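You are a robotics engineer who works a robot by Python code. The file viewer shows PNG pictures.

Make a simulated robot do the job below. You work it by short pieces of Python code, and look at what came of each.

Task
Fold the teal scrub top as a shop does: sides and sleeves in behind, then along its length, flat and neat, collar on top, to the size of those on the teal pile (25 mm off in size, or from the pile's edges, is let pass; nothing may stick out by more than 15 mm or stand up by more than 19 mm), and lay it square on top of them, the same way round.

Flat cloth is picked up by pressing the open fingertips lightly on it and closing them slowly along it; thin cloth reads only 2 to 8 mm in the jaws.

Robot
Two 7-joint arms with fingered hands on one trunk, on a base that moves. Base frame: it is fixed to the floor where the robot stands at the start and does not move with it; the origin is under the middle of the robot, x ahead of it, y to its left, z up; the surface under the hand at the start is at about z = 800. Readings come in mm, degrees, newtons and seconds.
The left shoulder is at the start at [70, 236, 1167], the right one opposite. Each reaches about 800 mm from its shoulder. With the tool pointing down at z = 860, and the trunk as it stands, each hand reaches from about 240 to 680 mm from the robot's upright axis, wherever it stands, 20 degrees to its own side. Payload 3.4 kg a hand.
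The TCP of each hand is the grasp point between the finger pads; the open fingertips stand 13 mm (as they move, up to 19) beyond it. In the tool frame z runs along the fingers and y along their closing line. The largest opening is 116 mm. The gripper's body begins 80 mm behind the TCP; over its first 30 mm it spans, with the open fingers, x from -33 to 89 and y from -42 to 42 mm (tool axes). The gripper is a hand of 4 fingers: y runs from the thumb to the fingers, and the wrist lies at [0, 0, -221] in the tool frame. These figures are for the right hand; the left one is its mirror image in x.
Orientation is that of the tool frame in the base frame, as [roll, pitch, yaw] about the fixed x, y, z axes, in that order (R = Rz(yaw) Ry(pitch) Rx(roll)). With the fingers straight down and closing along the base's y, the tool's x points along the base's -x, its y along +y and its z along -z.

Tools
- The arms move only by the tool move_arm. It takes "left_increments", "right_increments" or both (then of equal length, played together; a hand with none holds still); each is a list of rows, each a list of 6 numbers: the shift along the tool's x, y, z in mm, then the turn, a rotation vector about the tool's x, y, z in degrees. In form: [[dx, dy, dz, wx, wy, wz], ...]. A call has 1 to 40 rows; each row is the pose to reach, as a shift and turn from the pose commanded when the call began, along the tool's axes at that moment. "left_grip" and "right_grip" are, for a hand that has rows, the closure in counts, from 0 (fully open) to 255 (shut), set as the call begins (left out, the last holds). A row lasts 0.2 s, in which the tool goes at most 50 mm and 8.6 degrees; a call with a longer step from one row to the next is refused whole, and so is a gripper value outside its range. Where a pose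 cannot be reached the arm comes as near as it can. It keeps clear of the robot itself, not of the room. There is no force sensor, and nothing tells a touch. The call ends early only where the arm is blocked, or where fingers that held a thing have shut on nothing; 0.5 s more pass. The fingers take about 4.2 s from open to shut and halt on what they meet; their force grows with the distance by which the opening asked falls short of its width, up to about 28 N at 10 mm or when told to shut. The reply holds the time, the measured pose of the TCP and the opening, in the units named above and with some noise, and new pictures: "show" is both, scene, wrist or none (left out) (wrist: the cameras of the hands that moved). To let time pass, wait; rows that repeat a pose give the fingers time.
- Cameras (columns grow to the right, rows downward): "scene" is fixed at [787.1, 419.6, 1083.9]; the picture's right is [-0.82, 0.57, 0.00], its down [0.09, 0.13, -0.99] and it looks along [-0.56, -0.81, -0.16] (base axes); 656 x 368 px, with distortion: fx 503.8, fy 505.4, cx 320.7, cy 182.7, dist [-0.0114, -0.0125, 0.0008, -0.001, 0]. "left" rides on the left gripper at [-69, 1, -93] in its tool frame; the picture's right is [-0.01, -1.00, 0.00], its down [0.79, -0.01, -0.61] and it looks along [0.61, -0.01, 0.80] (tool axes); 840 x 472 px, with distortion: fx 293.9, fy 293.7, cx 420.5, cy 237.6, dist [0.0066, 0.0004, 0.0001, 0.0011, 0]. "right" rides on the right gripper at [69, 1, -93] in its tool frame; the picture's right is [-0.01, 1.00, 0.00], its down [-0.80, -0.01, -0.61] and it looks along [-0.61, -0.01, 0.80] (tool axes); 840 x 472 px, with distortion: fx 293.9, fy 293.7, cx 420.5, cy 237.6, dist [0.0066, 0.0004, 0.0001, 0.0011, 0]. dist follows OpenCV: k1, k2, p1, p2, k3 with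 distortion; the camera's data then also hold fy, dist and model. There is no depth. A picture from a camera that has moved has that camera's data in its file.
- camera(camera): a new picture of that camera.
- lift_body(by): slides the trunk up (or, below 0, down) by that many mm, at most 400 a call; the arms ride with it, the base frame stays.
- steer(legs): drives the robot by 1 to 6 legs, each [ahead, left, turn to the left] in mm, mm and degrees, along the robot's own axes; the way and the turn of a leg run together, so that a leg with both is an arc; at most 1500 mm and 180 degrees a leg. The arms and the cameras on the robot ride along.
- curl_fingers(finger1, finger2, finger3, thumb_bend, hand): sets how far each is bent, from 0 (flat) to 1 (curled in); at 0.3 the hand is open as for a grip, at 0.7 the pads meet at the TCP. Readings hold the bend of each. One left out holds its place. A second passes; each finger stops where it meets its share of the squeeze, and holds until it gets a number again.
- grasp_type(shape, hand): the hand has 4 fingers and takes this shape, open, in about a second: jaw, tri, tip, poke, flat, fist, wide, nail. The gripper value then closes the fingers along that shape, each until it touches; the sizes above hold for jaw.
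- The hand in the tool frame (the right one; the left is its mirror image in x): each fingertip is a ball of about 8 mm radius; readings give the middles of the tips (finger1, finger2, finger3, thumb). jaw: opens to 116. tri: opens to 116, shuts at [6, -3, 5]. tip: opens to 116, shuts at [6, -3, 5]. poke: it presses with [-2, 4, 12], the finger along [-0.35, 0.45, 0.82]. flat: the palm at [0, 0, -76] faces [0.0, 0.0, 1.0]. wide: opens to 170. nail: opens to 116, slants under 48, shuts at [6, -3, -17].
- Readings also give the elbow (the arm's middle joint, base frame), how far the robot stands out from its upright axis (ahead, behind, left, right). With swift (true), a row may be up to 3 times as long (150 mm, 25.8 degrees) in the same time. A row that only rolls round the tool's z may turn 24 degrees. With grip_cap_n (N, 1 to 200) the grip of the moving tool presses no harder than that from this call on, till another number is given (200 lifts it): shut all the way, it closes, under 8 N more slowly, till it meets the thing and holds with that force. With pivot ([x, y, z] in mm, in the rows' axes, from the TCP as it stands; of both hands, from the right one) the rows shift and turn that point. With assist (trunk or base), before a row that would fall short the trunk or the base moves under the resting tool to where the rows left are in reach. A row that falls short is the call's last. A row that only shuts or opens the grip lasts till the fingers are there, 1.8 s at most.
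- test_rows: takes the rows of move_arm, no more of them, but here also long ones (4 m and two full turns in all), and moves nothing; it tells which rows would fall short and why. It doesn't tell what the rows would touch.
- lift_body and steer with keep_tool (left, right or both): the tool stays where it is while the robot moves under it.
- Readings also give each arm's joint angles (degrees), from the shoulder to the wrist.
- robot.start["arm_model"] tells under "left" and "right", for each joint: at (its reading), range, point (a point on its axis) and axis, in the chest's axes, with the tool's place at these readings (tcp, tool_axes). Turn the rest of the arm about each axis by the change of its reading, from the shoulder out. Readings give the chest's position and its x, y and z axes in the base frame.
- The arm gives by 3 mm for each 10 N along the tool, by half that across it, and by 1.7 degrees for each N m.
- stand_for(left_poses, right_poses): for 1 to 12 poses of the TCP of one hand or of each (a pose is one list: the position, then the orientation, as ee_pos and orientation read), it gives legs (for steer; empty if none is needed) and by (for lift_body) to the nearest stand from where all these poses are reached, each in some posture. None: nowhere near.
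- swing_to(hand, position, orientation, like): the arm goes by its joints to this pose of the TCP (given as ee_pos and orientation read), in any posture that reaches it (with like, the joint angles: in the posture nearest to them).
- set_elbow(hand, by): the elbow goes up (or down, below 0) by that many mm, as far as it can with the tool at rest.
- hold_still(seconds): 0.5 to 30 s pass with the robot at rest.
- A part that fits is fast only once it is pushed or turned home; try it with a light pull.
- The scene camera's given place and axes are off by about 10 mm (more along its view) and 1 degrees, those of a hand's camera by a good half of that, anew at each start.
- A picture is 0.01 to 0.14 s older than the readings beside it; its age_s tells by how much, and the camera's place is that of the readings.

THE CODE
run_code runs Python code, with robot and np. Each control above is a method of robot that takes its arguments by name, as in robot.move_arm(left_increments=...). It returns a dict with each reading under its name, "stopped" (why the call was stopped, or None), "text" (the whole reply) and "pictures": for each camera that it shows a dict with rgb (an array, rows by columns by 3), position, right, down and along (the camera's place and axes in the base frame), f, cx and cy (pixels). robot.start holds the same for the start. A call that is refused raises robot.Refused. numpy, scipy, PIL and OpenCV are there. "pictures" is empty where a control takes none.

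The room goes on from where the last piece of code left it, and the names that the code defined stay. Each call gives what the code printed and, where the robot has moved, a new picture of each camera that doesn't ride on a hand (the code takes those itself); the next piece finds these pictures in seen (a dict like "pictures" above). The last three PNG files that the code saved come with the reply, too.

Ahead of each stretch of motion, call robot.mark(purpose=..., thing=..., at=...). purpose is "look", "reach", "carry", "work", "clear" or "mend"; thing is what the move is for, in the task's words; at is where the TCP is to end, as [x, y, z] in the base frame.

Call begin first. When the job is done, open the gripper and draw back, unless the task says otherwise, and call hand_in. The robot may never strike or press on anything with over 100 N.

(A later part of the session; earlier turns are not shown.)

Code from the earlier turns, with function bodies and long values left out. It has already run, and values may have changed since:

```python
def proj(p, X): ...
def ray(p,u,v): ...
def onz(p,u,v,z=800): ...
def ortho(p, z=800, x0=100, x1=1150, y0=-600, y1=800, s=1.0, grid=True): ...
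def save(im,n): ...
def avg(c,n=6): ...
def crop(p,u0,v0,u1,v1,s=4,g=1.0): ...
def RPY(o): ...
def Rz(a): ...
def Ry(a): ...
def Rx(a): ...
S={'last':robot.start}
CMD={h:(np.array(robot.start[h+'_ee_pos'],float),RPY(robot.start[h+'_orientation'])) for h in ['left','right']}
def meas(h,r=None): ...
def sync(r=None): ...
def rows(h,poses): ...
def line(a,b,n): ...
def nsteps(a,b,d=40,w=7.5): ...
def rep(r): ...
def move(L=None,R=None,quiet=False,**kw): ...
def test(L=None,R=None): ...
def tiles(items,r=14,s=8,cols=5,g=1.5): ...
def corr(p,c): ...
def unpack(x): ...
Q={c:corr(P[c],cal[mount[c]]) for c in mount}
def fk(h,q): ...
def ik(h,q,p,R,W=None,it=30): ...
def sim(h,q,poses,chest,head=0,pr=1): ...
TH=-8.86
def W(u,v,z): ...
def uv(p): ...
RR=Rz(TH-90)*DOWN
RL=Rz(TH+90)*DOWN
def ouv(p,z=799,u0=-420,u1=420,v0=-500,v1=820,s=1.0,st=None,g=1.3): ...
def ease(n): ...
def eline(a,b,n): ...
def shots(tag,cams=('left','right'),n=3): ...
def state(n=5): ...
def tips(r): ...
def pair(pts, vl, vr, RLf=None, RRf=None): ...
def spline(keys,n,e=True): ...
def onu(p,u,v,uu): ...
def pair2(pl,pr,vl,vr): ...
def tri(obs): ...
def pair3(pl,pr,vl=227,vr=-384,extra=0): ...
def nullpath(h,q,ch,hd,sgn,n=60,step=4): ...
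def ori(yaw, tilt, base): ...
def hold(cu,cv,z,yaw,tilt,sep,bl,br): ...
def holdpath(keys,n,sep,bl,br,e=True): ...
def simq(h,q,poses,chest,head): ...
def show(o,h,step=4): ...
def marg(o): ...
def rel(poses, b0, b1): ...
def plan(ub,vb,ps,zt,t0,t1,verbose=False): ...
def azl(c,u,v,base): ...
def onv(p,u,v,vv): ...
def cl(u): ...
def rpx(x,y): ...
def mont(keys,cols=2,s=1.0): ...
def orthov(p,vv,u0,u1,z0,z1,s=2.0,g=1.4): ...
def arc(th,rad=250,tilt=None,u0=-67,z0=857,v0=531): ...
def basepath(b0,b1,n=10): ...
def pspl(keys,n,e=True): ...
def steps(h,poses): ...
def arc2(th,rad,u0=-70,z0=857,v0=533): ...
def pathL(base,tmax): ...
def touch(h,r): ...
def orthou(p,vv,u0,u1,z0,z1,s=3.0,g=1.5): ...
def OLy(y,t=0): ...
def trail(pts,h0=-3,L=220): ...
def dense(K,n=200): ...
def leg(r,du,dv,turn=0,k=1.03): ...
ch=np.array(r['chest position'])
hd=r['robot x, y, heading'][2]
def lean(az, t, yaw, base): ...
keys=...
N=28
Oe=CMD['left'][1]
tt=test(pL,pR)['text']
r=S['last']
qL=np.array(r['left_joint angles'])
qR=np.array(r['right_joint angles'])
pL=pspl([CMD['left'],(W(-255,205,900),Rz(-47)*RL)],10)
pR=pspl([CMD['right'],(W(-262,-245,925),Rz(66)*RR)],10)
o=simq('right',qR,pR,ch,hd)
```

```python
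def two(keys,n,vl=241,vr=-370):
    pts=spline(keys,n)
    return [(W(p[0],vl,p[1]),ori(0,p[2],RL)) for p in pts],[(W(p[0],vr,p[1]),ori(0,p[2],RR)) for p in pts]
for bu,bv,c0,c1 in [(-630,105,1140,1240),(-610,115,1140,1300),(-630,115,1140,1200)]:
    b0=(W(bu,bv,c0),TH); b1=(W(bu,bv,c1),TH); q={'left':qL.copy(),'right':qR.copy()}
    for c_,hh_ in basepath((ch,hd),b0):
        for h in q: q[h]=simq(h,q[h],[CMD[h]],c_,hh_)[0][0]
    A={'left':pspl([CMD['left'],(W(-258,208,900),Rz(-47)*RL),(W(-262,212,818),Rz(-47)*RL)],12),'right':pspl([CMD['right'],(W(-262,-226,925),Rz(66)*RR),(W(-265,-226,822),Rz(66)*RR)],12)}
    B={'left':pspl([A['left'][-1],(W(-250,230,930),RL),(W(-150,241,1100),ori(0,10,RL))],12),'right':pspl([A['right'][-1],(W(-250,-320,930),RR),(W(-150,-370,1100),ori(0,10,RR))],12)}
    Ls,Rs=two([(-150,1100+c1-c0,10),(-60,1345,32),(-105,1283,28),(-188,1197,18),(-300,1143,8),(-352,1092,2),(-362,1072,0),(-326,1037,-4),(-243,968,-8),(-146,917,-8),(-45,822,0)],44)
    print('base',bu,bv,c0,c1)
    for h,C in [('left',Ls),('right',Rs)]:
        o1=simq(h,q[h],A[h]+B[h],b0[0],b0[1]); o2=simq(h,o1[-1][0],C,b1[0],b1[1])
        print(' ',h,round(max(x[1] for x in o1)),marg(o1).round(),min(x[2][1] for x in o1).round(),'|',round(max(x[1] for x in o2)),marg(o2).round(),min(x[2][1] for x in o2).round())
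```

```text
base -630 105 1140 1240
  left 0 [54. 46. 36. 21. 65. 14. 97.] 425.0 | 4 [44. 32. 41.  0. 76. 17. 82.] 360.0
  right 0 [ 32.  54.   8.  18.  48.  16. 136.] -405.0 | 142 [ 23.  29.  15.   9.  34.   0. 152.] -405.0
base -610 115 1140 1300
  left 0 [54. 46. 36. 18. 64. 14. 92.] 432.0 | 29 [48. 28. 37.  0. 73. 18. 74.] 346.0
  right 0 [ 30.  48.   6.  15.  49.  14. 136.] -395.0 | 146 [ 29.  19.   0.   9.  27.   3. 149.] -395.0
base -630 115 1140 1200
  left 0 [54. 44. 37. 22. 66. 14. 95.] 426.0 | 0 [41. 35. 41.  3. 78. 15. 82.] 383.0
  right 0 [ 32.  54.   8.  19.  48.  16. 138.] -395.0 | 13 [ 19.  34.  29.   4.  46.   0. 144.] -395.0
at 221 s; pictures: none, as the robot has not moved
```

```python
r=S['last']; bp=uv(np.array(r['chest position'])); lg=leg(r,-628-bp[0],112-bp[1],7.8); print(lg)
r=robot.steer(legs=[lg],keep_tool='both'); S['last']=r; sync(r); print(r['stopped'],uv(np.array(r['chest position'])), r['robot x, y, heading'][2]-TH)
def state():
    global qL,qR,ch,hd
    r=S['last']; qL=np.array(r['left_joint angles']); qR=np.array(r['right_joint angles']); ch=np.array(r['chest position']); hd=r['robot x, y, heading'][2]
def chk(pL,pR):
    state(); ok=True
    for h,q,p in [('left',qL,pL),('right',qR,pR)]:
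        if p is None: continue
        o=simq(h,q,p,ch,hd); st=steps(h,p); ev=[x[2][1] for x in o]
        print(' ',h,[float(s) for s in st],'err',round(max(x[1] for x in o)),'marg',marg(o).round(),'elb v',round(min(ev)),round(max(ev)))
        ok&=st[0]<=50 and st[1]<=8.6 and min(ev)>-425 and max(ev)<765
    tt=test(pL,pR)['text']; print(' ',tt[:22] if tt.startswith('every row') else tt[:700])
    return ok and tt.startswith('every row')
def go(pL,pR,**kw):
    if not chk(pL,pR): print('NOT MOVED'); return None
    r=move(pL,pR,quiet=True,**kw)
    print('t',r['time'],'L',uv(np.array(r['left_ee_pos'])).round(1),r['left_opening'],'R',uv(np.array(r['right_ee_pos'])).round(1),r['right_opening'],'elbows',uv(np.array(r['left_elbow'])).round(),uv(np.array(r['right_elbow'])).round())
    return r
pL=pspl([CMD['left'],(W(-255,205,890),Rz(-47)*RL)],11); pR=pspl([CMD['right'],(W(-255,-222,915),Rz(66)*RR)],11)
r=go(pL,pR,left_grip=158,right_grip=158)
if r: shots('m19',['left','right','scene'],3)
```

```text
[-16.451422347557372, 47.62466318657951, 7.8]
None [-626.86318019  110.2658756  1139.5       ] -0.2400000000000002
  left [18.1, 5.5] err 0 marg [ 56.  46.  43.  23.  75.  14. 101.] elb v 425 495
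  right [17.0, 7.6] err 0 marg [ 37.  64.  17.  20.  48.  29. 136.] elb v -394 -357
  every row is in reach

t 226.3 L [-254.5  204.   889.9] 43.5 R [-254.6 -221.6  914.8] 44.8 elbows [-329.  496. 1164.] [-507. -395. 1155.]
at 226 s; pictures: scene, hands.png
```

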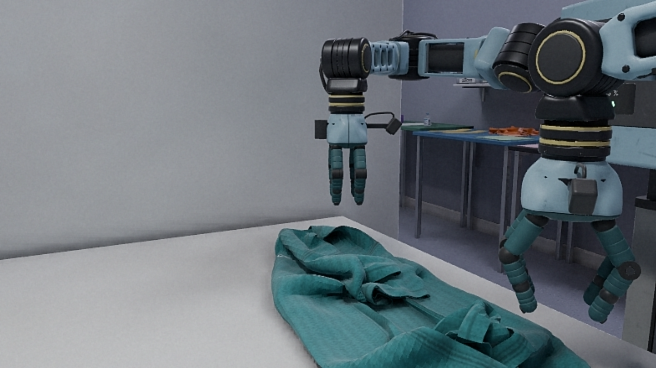

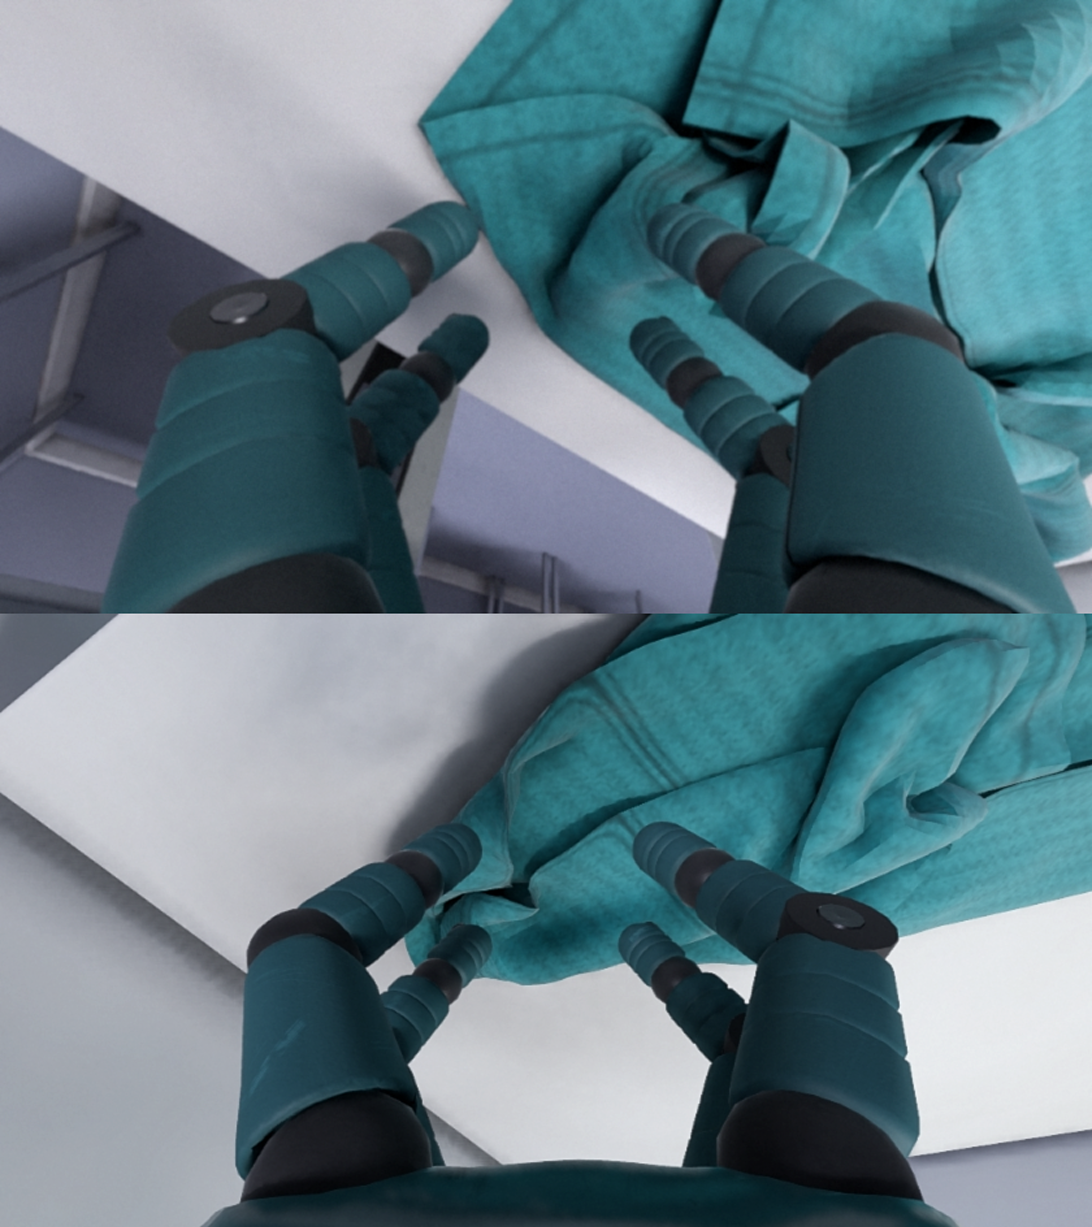

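```python
save(ouv(Q['leftm19'],810,-330,-130,110,290,5,g=1.4),'a.png')
save(ouv(Q['rightm19'],822,-330,-130,-340,-120,5,g=1.4),'b.png')
save(ouv(Q['left2'],802,-420,-60,60,320,3,g=1.4),'c.png')
```

```text
at 226 s; pictures: a.png, b.png, c.png
```

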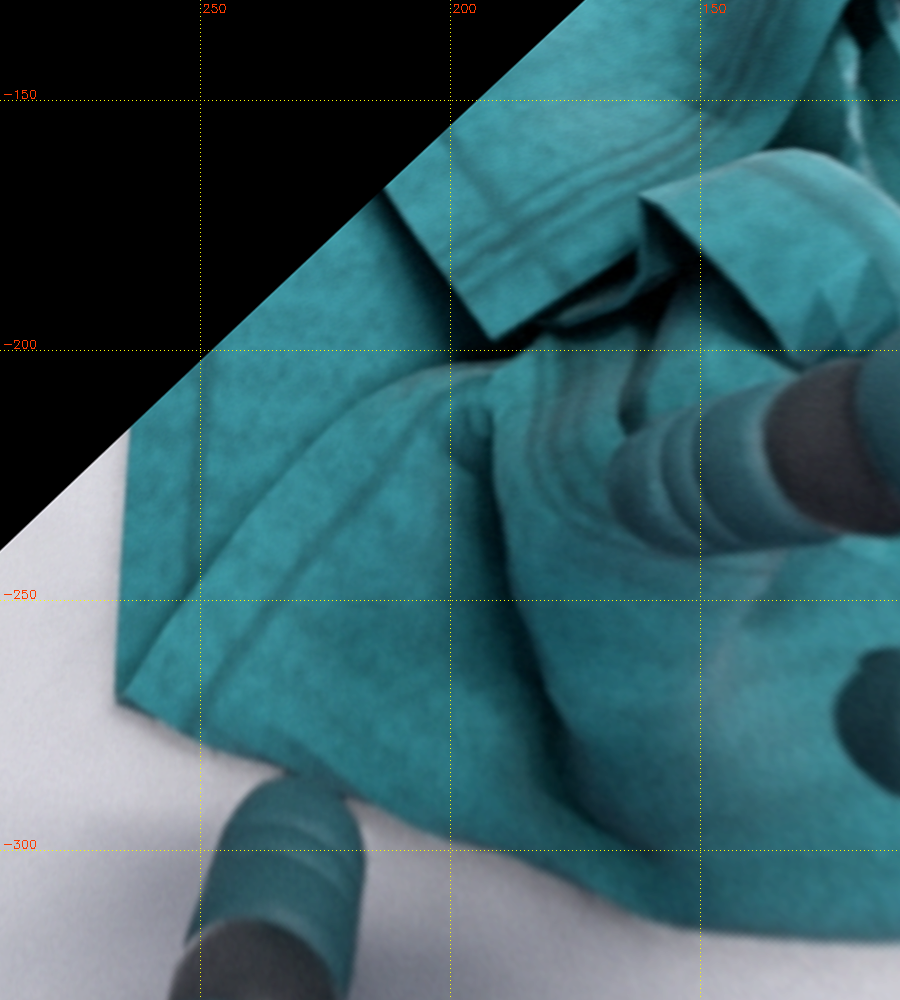

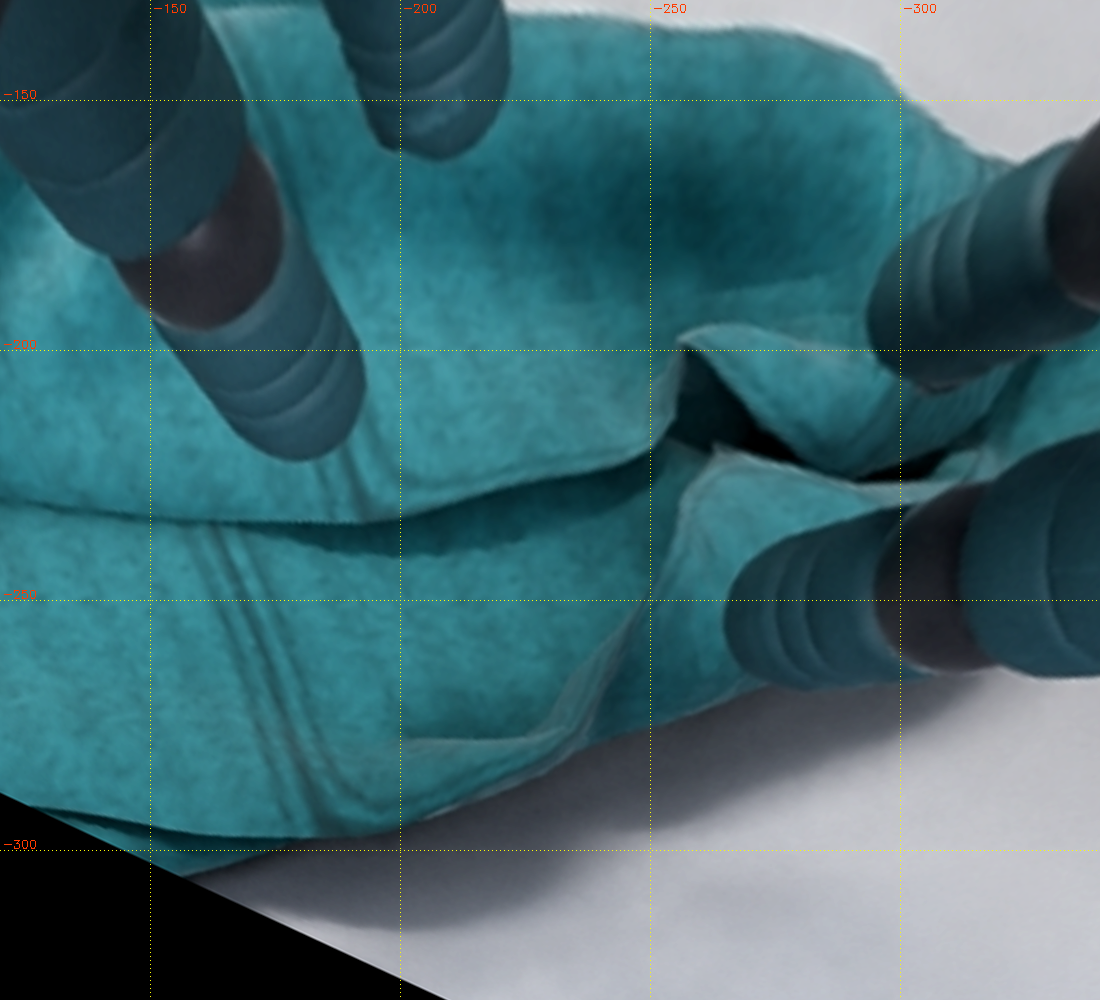

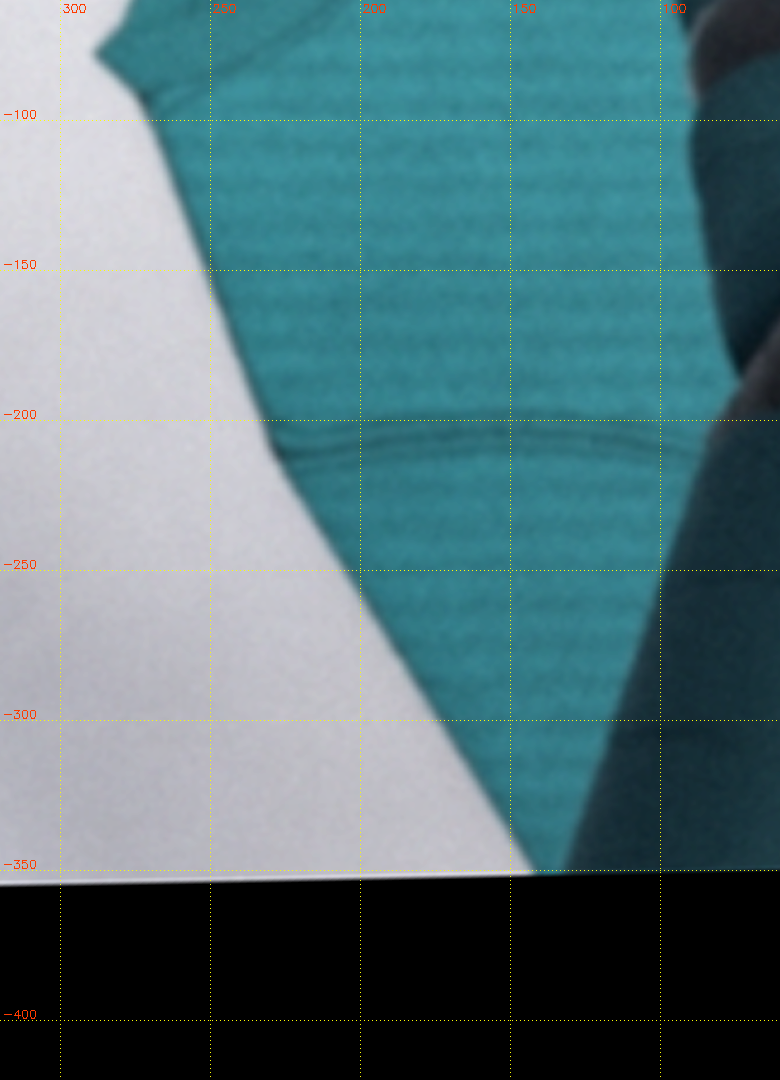

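```python
robot.mark(purpose="mend",thing="teal scrub top",at=[round(float(x),1) for x in W(-92,211,817)])
pL=pspl([CMD['left'],(W(-170,210,895),Rz(-15)*RL),(W(-92,208,862),Rz(11)*RL)],20); pR=pspl([CMD['right'],(W(-180,-247,900),Rz(-70)*RR)],20,e=False)
r=go(pL,pR)
if r:
    shots('m20',['left','right','scene'],3)
    save(ouv(Q['leftm20'],808,-200,-30,130,290,5,g=1.4),'a.png')
    save(ouv(Q['rightm20'],830,-290,-110,-340,-150,5,g=1.4),'b.png')
```

```text
left [10.6, 3.6] err 0 marg [ 72.  46.  44.  24.  75.  34. 109.] elb v 427 495
  right [4.0, 6.8] err 0 marg [47. 65. 20. 21. 67. 30. 71.] elb v -393 -374
  every row is in reach

t 230.8 L [-91.1 206.9 861.4] 43.5 R [-179.6 -247.   900.1] 44.8 elbows [-297.  430. 1142.] [-455. -376. 1171.]
at 231 s; pictures: scene, hands.png, a.png, b.png
```

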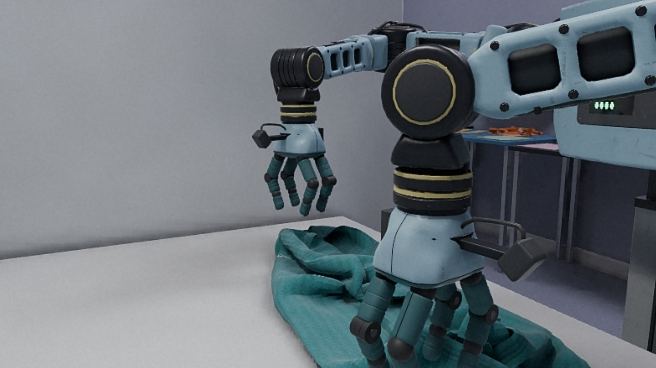

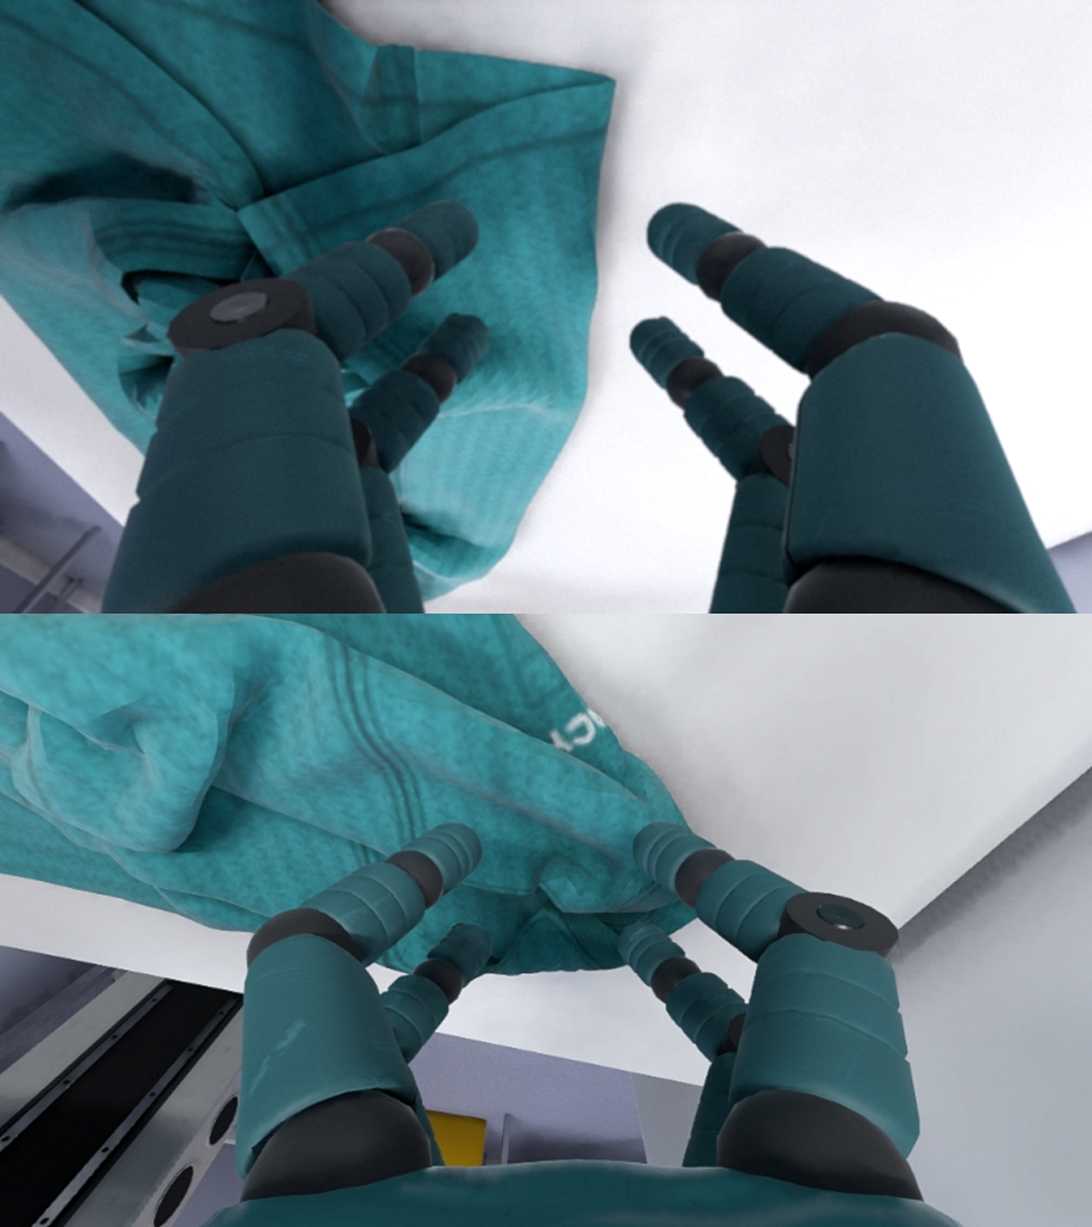

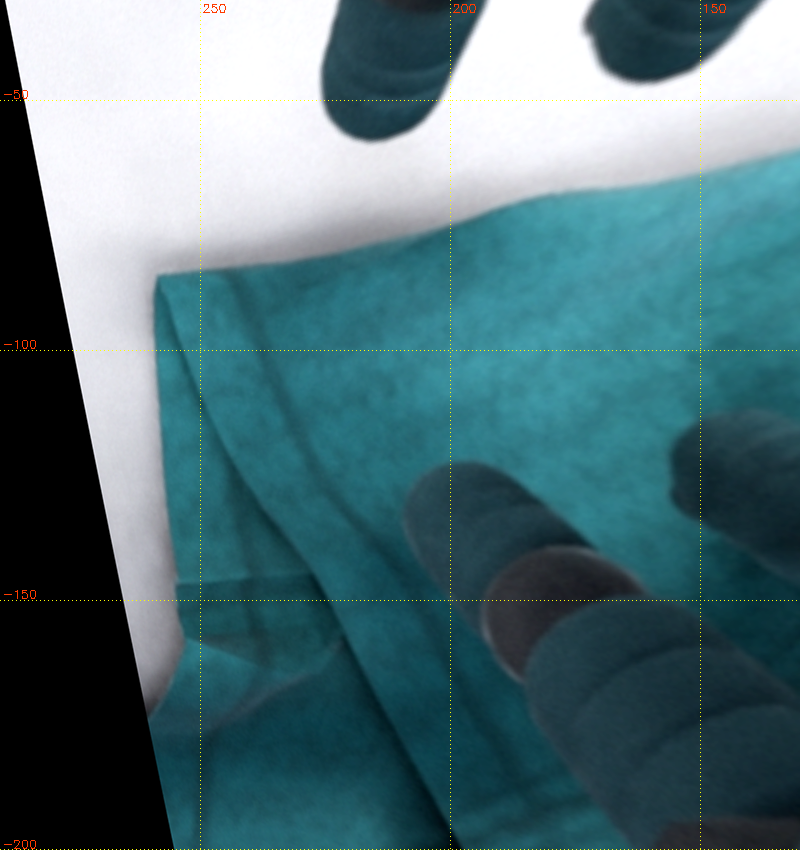

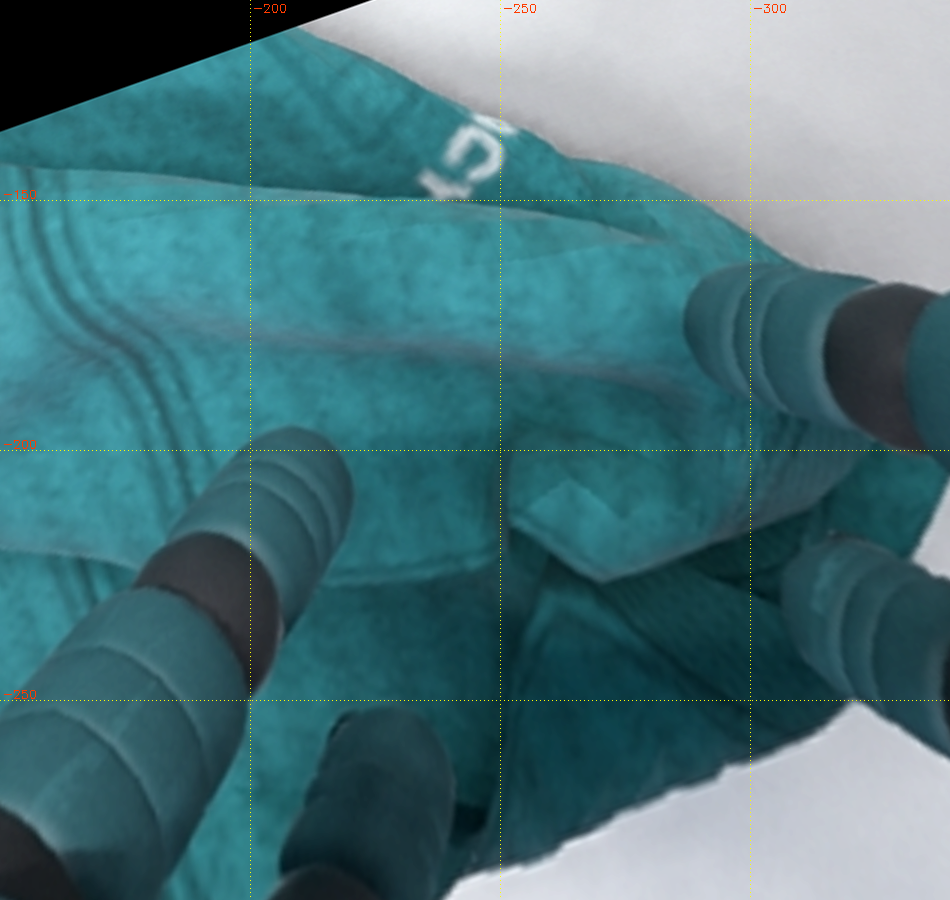

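```python
OLh=Rz(11)*RL; ORs=Rz(-64)*RR
zl,zr=820,829
r=move(eline(CMD['left'],(W(-92,211,zl),OLh),4),eline(CMD['right'],(W(-181,-246,zr),ORs),4),quiet=True,left_grip=168); print(zl,touch('left',r),zr,touch('right',r))
for k in range(4):
    tl=touch('left',r)[0]; tr=touch('right',r)[0]
    if tl>1.3 and tr>1.3: break
    if tl<=1.3: zl-=2.5
    if tr<=1.3: zr-=3.5
    r=move([(W(-92,211,zl),OLh)],[(W(-181,-246,zr),ORs)],quiet=True); print(zl,touch('left',r),zr,touch('right',r))
shots('m21',['left','right'],2)
```

```text
820 (-1.1, [4.1, 3.8, 5.5, 5.0], 38.8) 829 (0.2, [4.4, 4.2, 4.0, 4.2], 44.8)
817.5 (-0.3, [4.1, 3.8, 5.5, 5.0], 38.8) 825.5 (0.4, [4.4, 4.2, 4.0, 4.2], 44.8)
815.0 (0.1, [4.1, 3.8, 5.5, 5.0], 38.8) 822.0 (0.4, [4.4, 4.2, 4.0, 4.2], 44.8)
812.5 (2.2, [4.1, 3.8, 5.5, 5.0], 39.0) 818.5 (1.4, [4.4, 4.2, 5.3, 4.6], 43.5)
at 235 s; pictures: scene, hands.png
```

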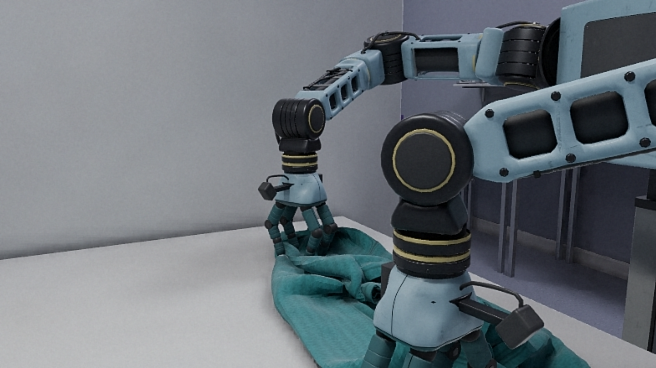

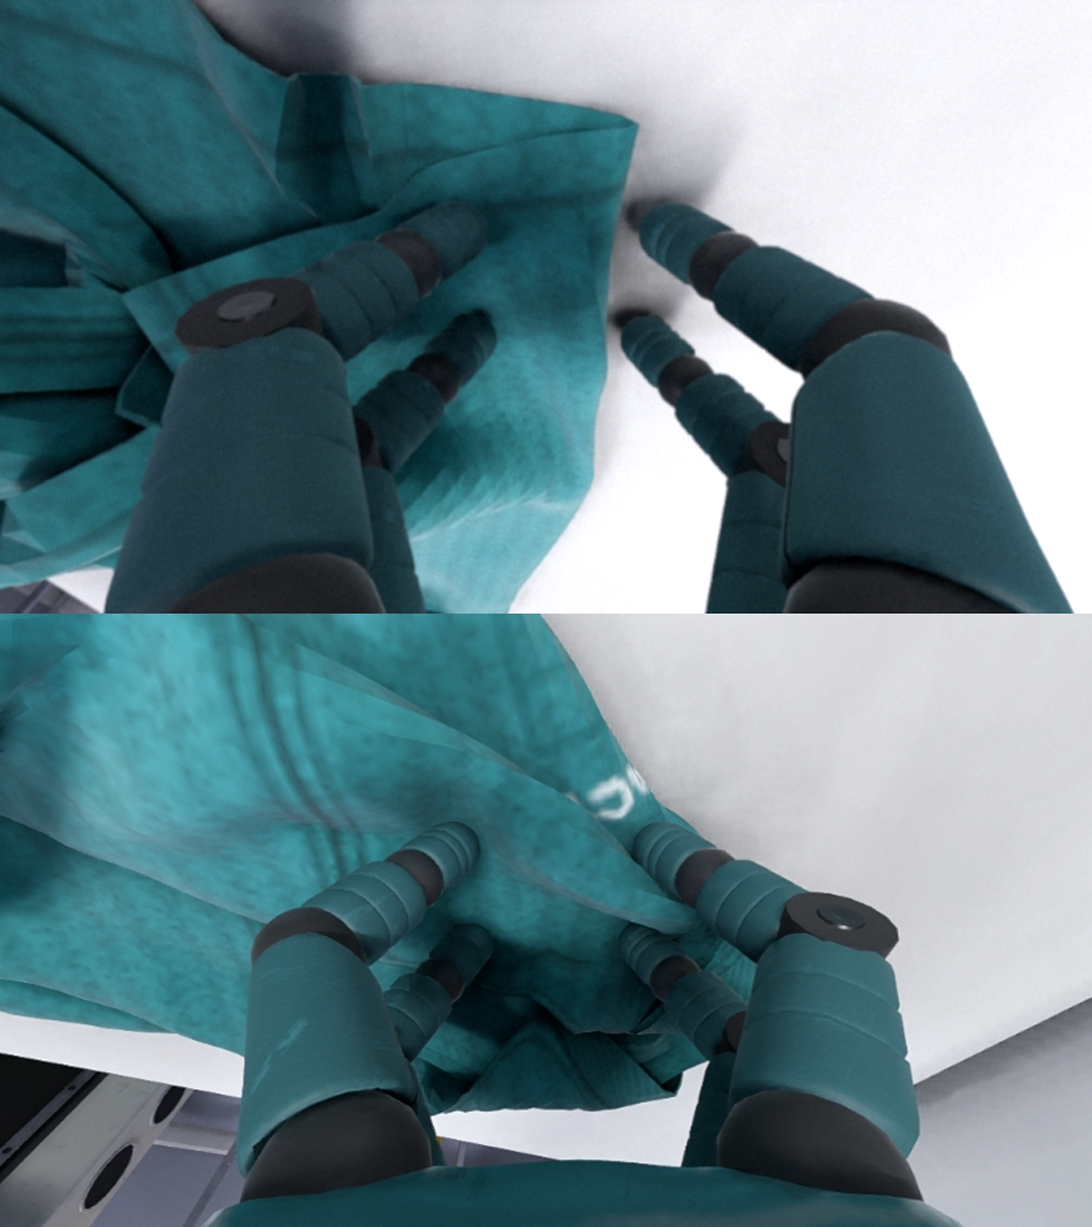

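```python
zr=820
r=move(None,[(W(-184,-246,834),ORs),(W(-194,-248,840),ORs),(W(-199,-249,832),ORs),(W(-199,-249,zr),ORs)],quiet=True); print(zr,touch('right',r))
while touch('right',r)[0]<1.6 and zr>815:
    zr-=2.5; r=move(None,[(W(-199,-249,zr),ORs)],quiet=True); print(zr,touch('right',r))
shots('m22',['right'],2)
```

```text
820 (1.2, [4.4, 4.2, 5.3, 3.5], 45.2)
817.5 (1.7, [3.9, 5.0, 4.8, 3.5], 45.0)
at 237 s; pictures: scene, hands.png
```

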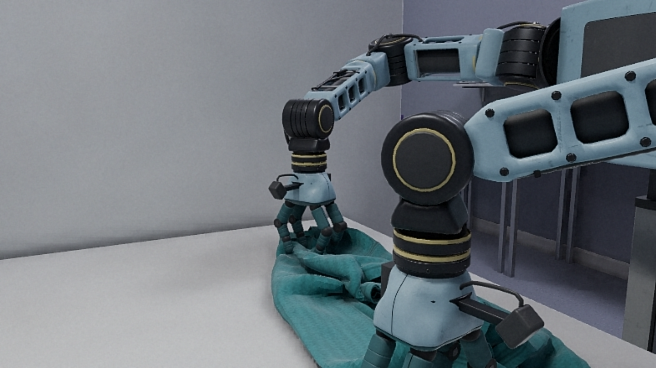

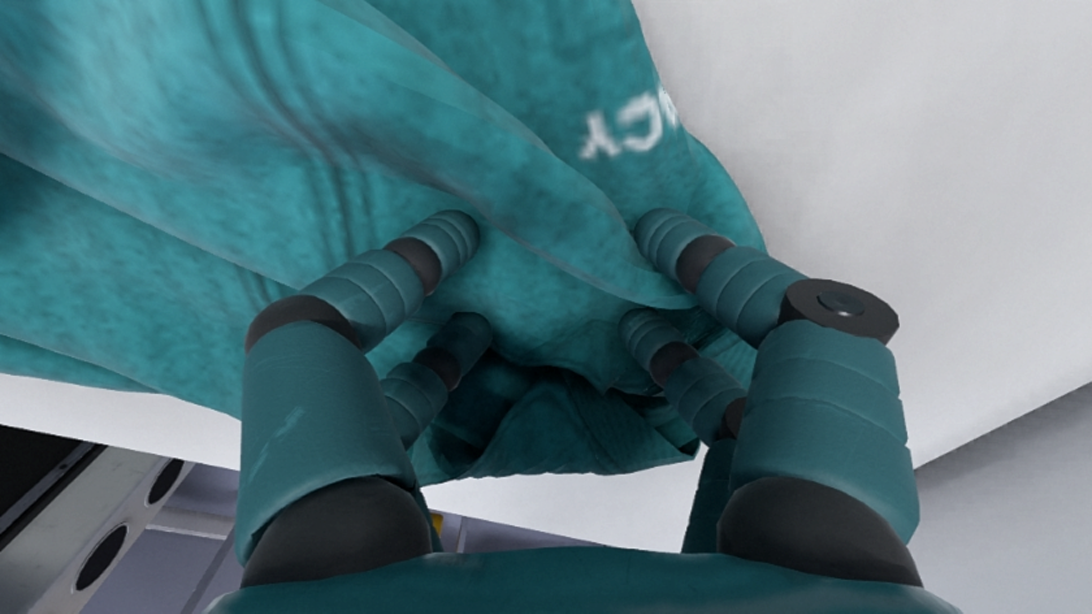

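```python
gl=(W(-92,211,813.3),OLh); gr=(W(-199,-249,817.5),ORs)
r=move([gl]*2,[gr]*2,quiet=True,left_grip=255,right_grip=255); tips(r)
shots('m23',['left','right'],2)
```

```text
left uv [-91.5 210.2 815.5] cmd [-92.  211.  813.3] tipz [811.3 810.2 809.6 810.4] tips [[12.1, 4.2], [13.3, 5.3], [-3.3, 5.9], [-4.5, 5.1]] open 0.0 [0.68, 0.66, 0.72, 0.7]
    right uv [-199.2 -248.9  818.9] cmd [-199.  -249.   817.5] tipz [813.2 819.  818.7 813.9] tips [[8.2, 5.7], [5.4, -0.1], [-11.1, 0.2], [-7.3, 5.0]] open 6.1 [0.7, 0.72, 0.69, 0.7]
at 240 s; pictures: scene, hands.png
```

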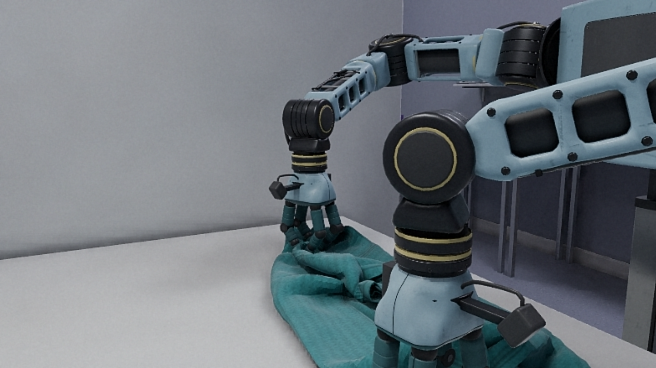

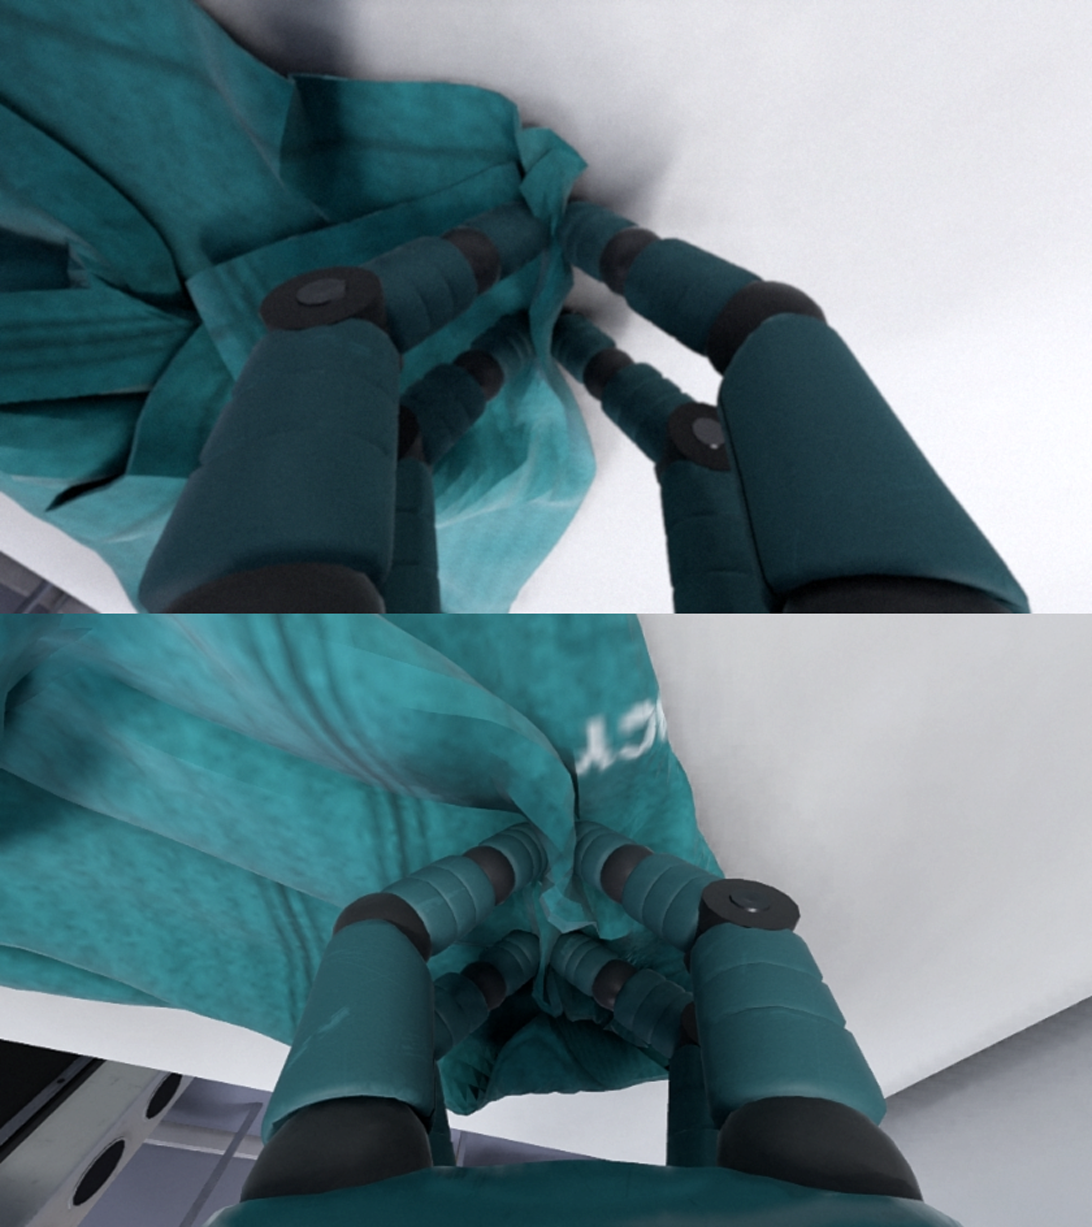

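```python
robot.mark(purpose="mend",thing="teal scrub top",at=[round(float(x),1) for x in W(-200,241,1335)])
pL=pspl([gl,(W(-100,215,880),Rz(8)*RL),(W(-150,238,1020),RL)],12); pR=pspl([gr,(W(-192,-255,880),Rz(-45)*RR),(W(-155,-310,1020),RR)],12)
r=go(pL,pR)
if r: shots('m24',['left','right','scene'],2); save(crop(Q['scenem24'],150,0,656,368,2.5,1.5),'a.png')
```

```text
left [22.5, 1.2] err 0 marg [ 62.  45.  42.  50.  77.  20. 110.] elb v 424 481
  right [22.5, 6.6] err 0 marg [50. 73. 25. 38. 64. 17. 79.] elb v -381 -371
  every row is in reach

t 243.1 L [-149.4  237.6 1019.4] 0.0 R [-155.4 -310.1 1019.7] 5.7 elbows [-333.  484. 1213.] [-454. -372. 1194.]
at 244 s; pictures: scene, hands.png, a.png
```

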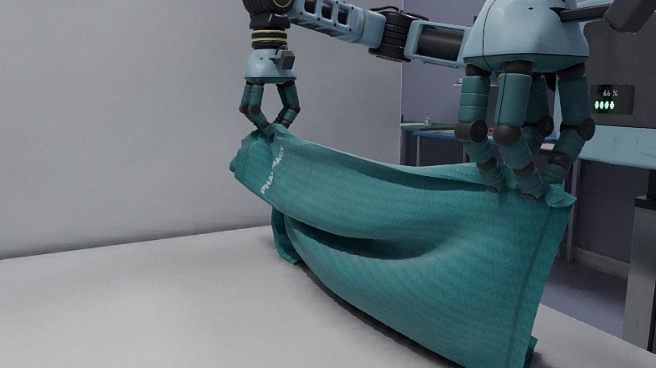

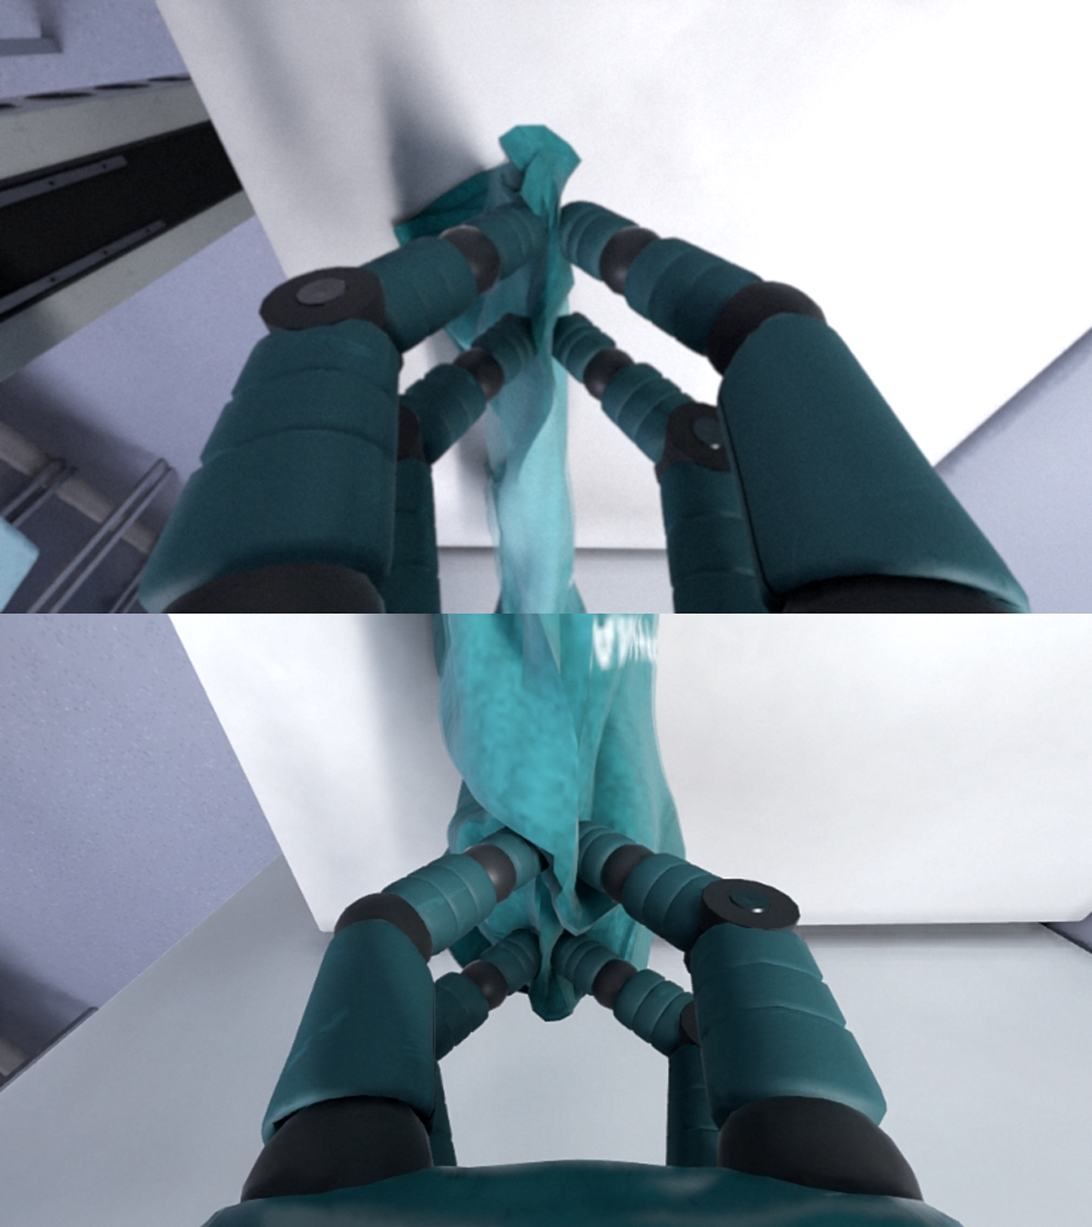

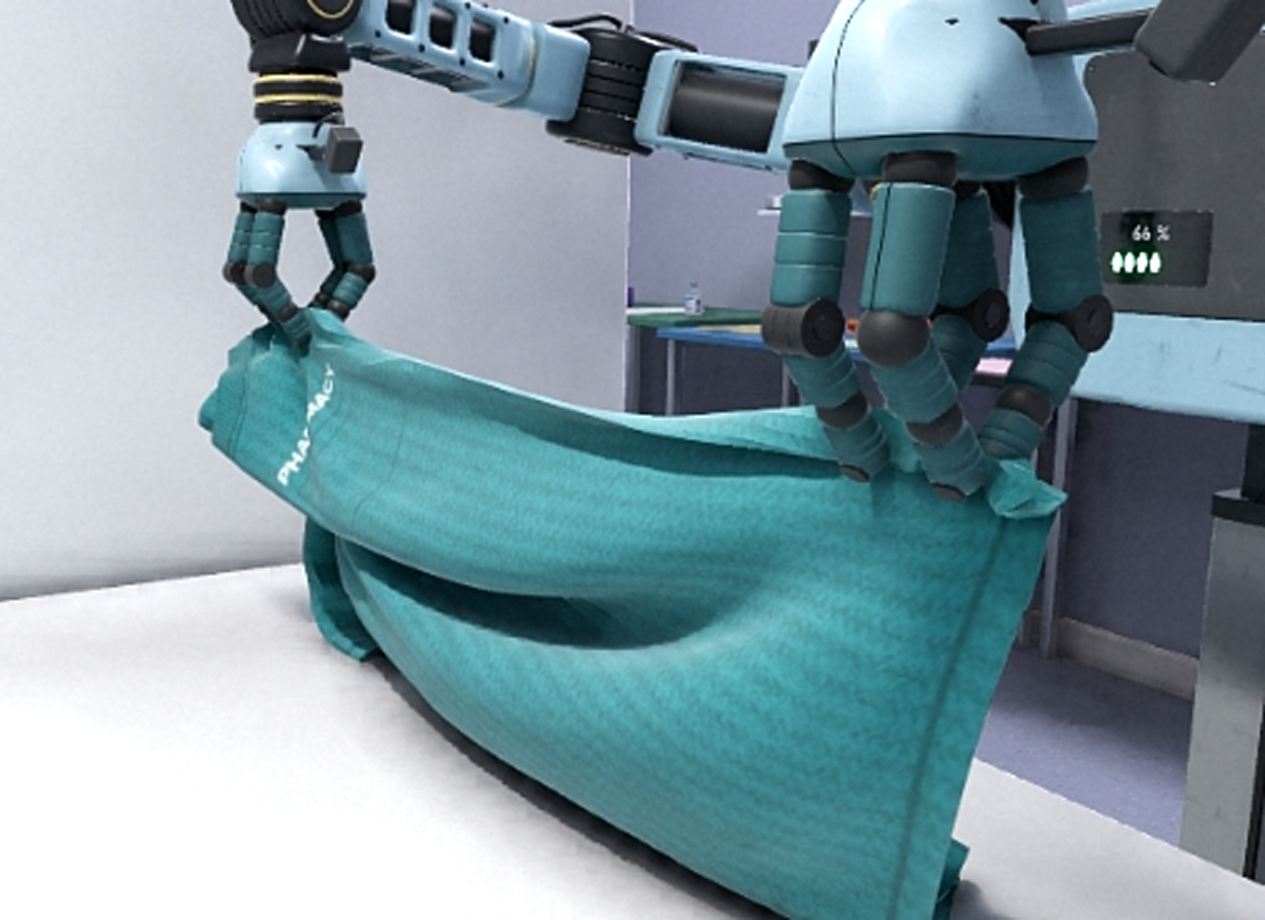

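```python
pL=eline(CMD['left'],(W(-130,238,1160),ori(0,14,RL)),6); pR=eline(CMD['right'],(W(-130,-325,1160),ori(0,14,RR)),6)
r=go(pL,pR)
if r: shots('m25',['left','right','scene'],3); save(crop(Q['scenem25'],180,0,480,300,4,1.6),'a.png'); save(crop(Q['rightm25'],280,0,580,400,3,1.3),'b.png')
```

```text
left [28.8, 2.9] err 0 marg [ 49.  56.  52.  50.  88.  14. 113.] elb v 470 482
  right [29.1, 2.9] err 0 marg [ 38.  78.  36.  57.  63.  12. 155.] elb v -371 -360
  every row is in reach

t 246.0 L [-128.8  236.7 1159.5] 0.0 R [-130.  -325.  1159.8] 5.5 elbows [-349.  471. 1266.] [-453. -361. 1231.]
at 247 s; pictures: scene, hands.png, a.png, b.png
```

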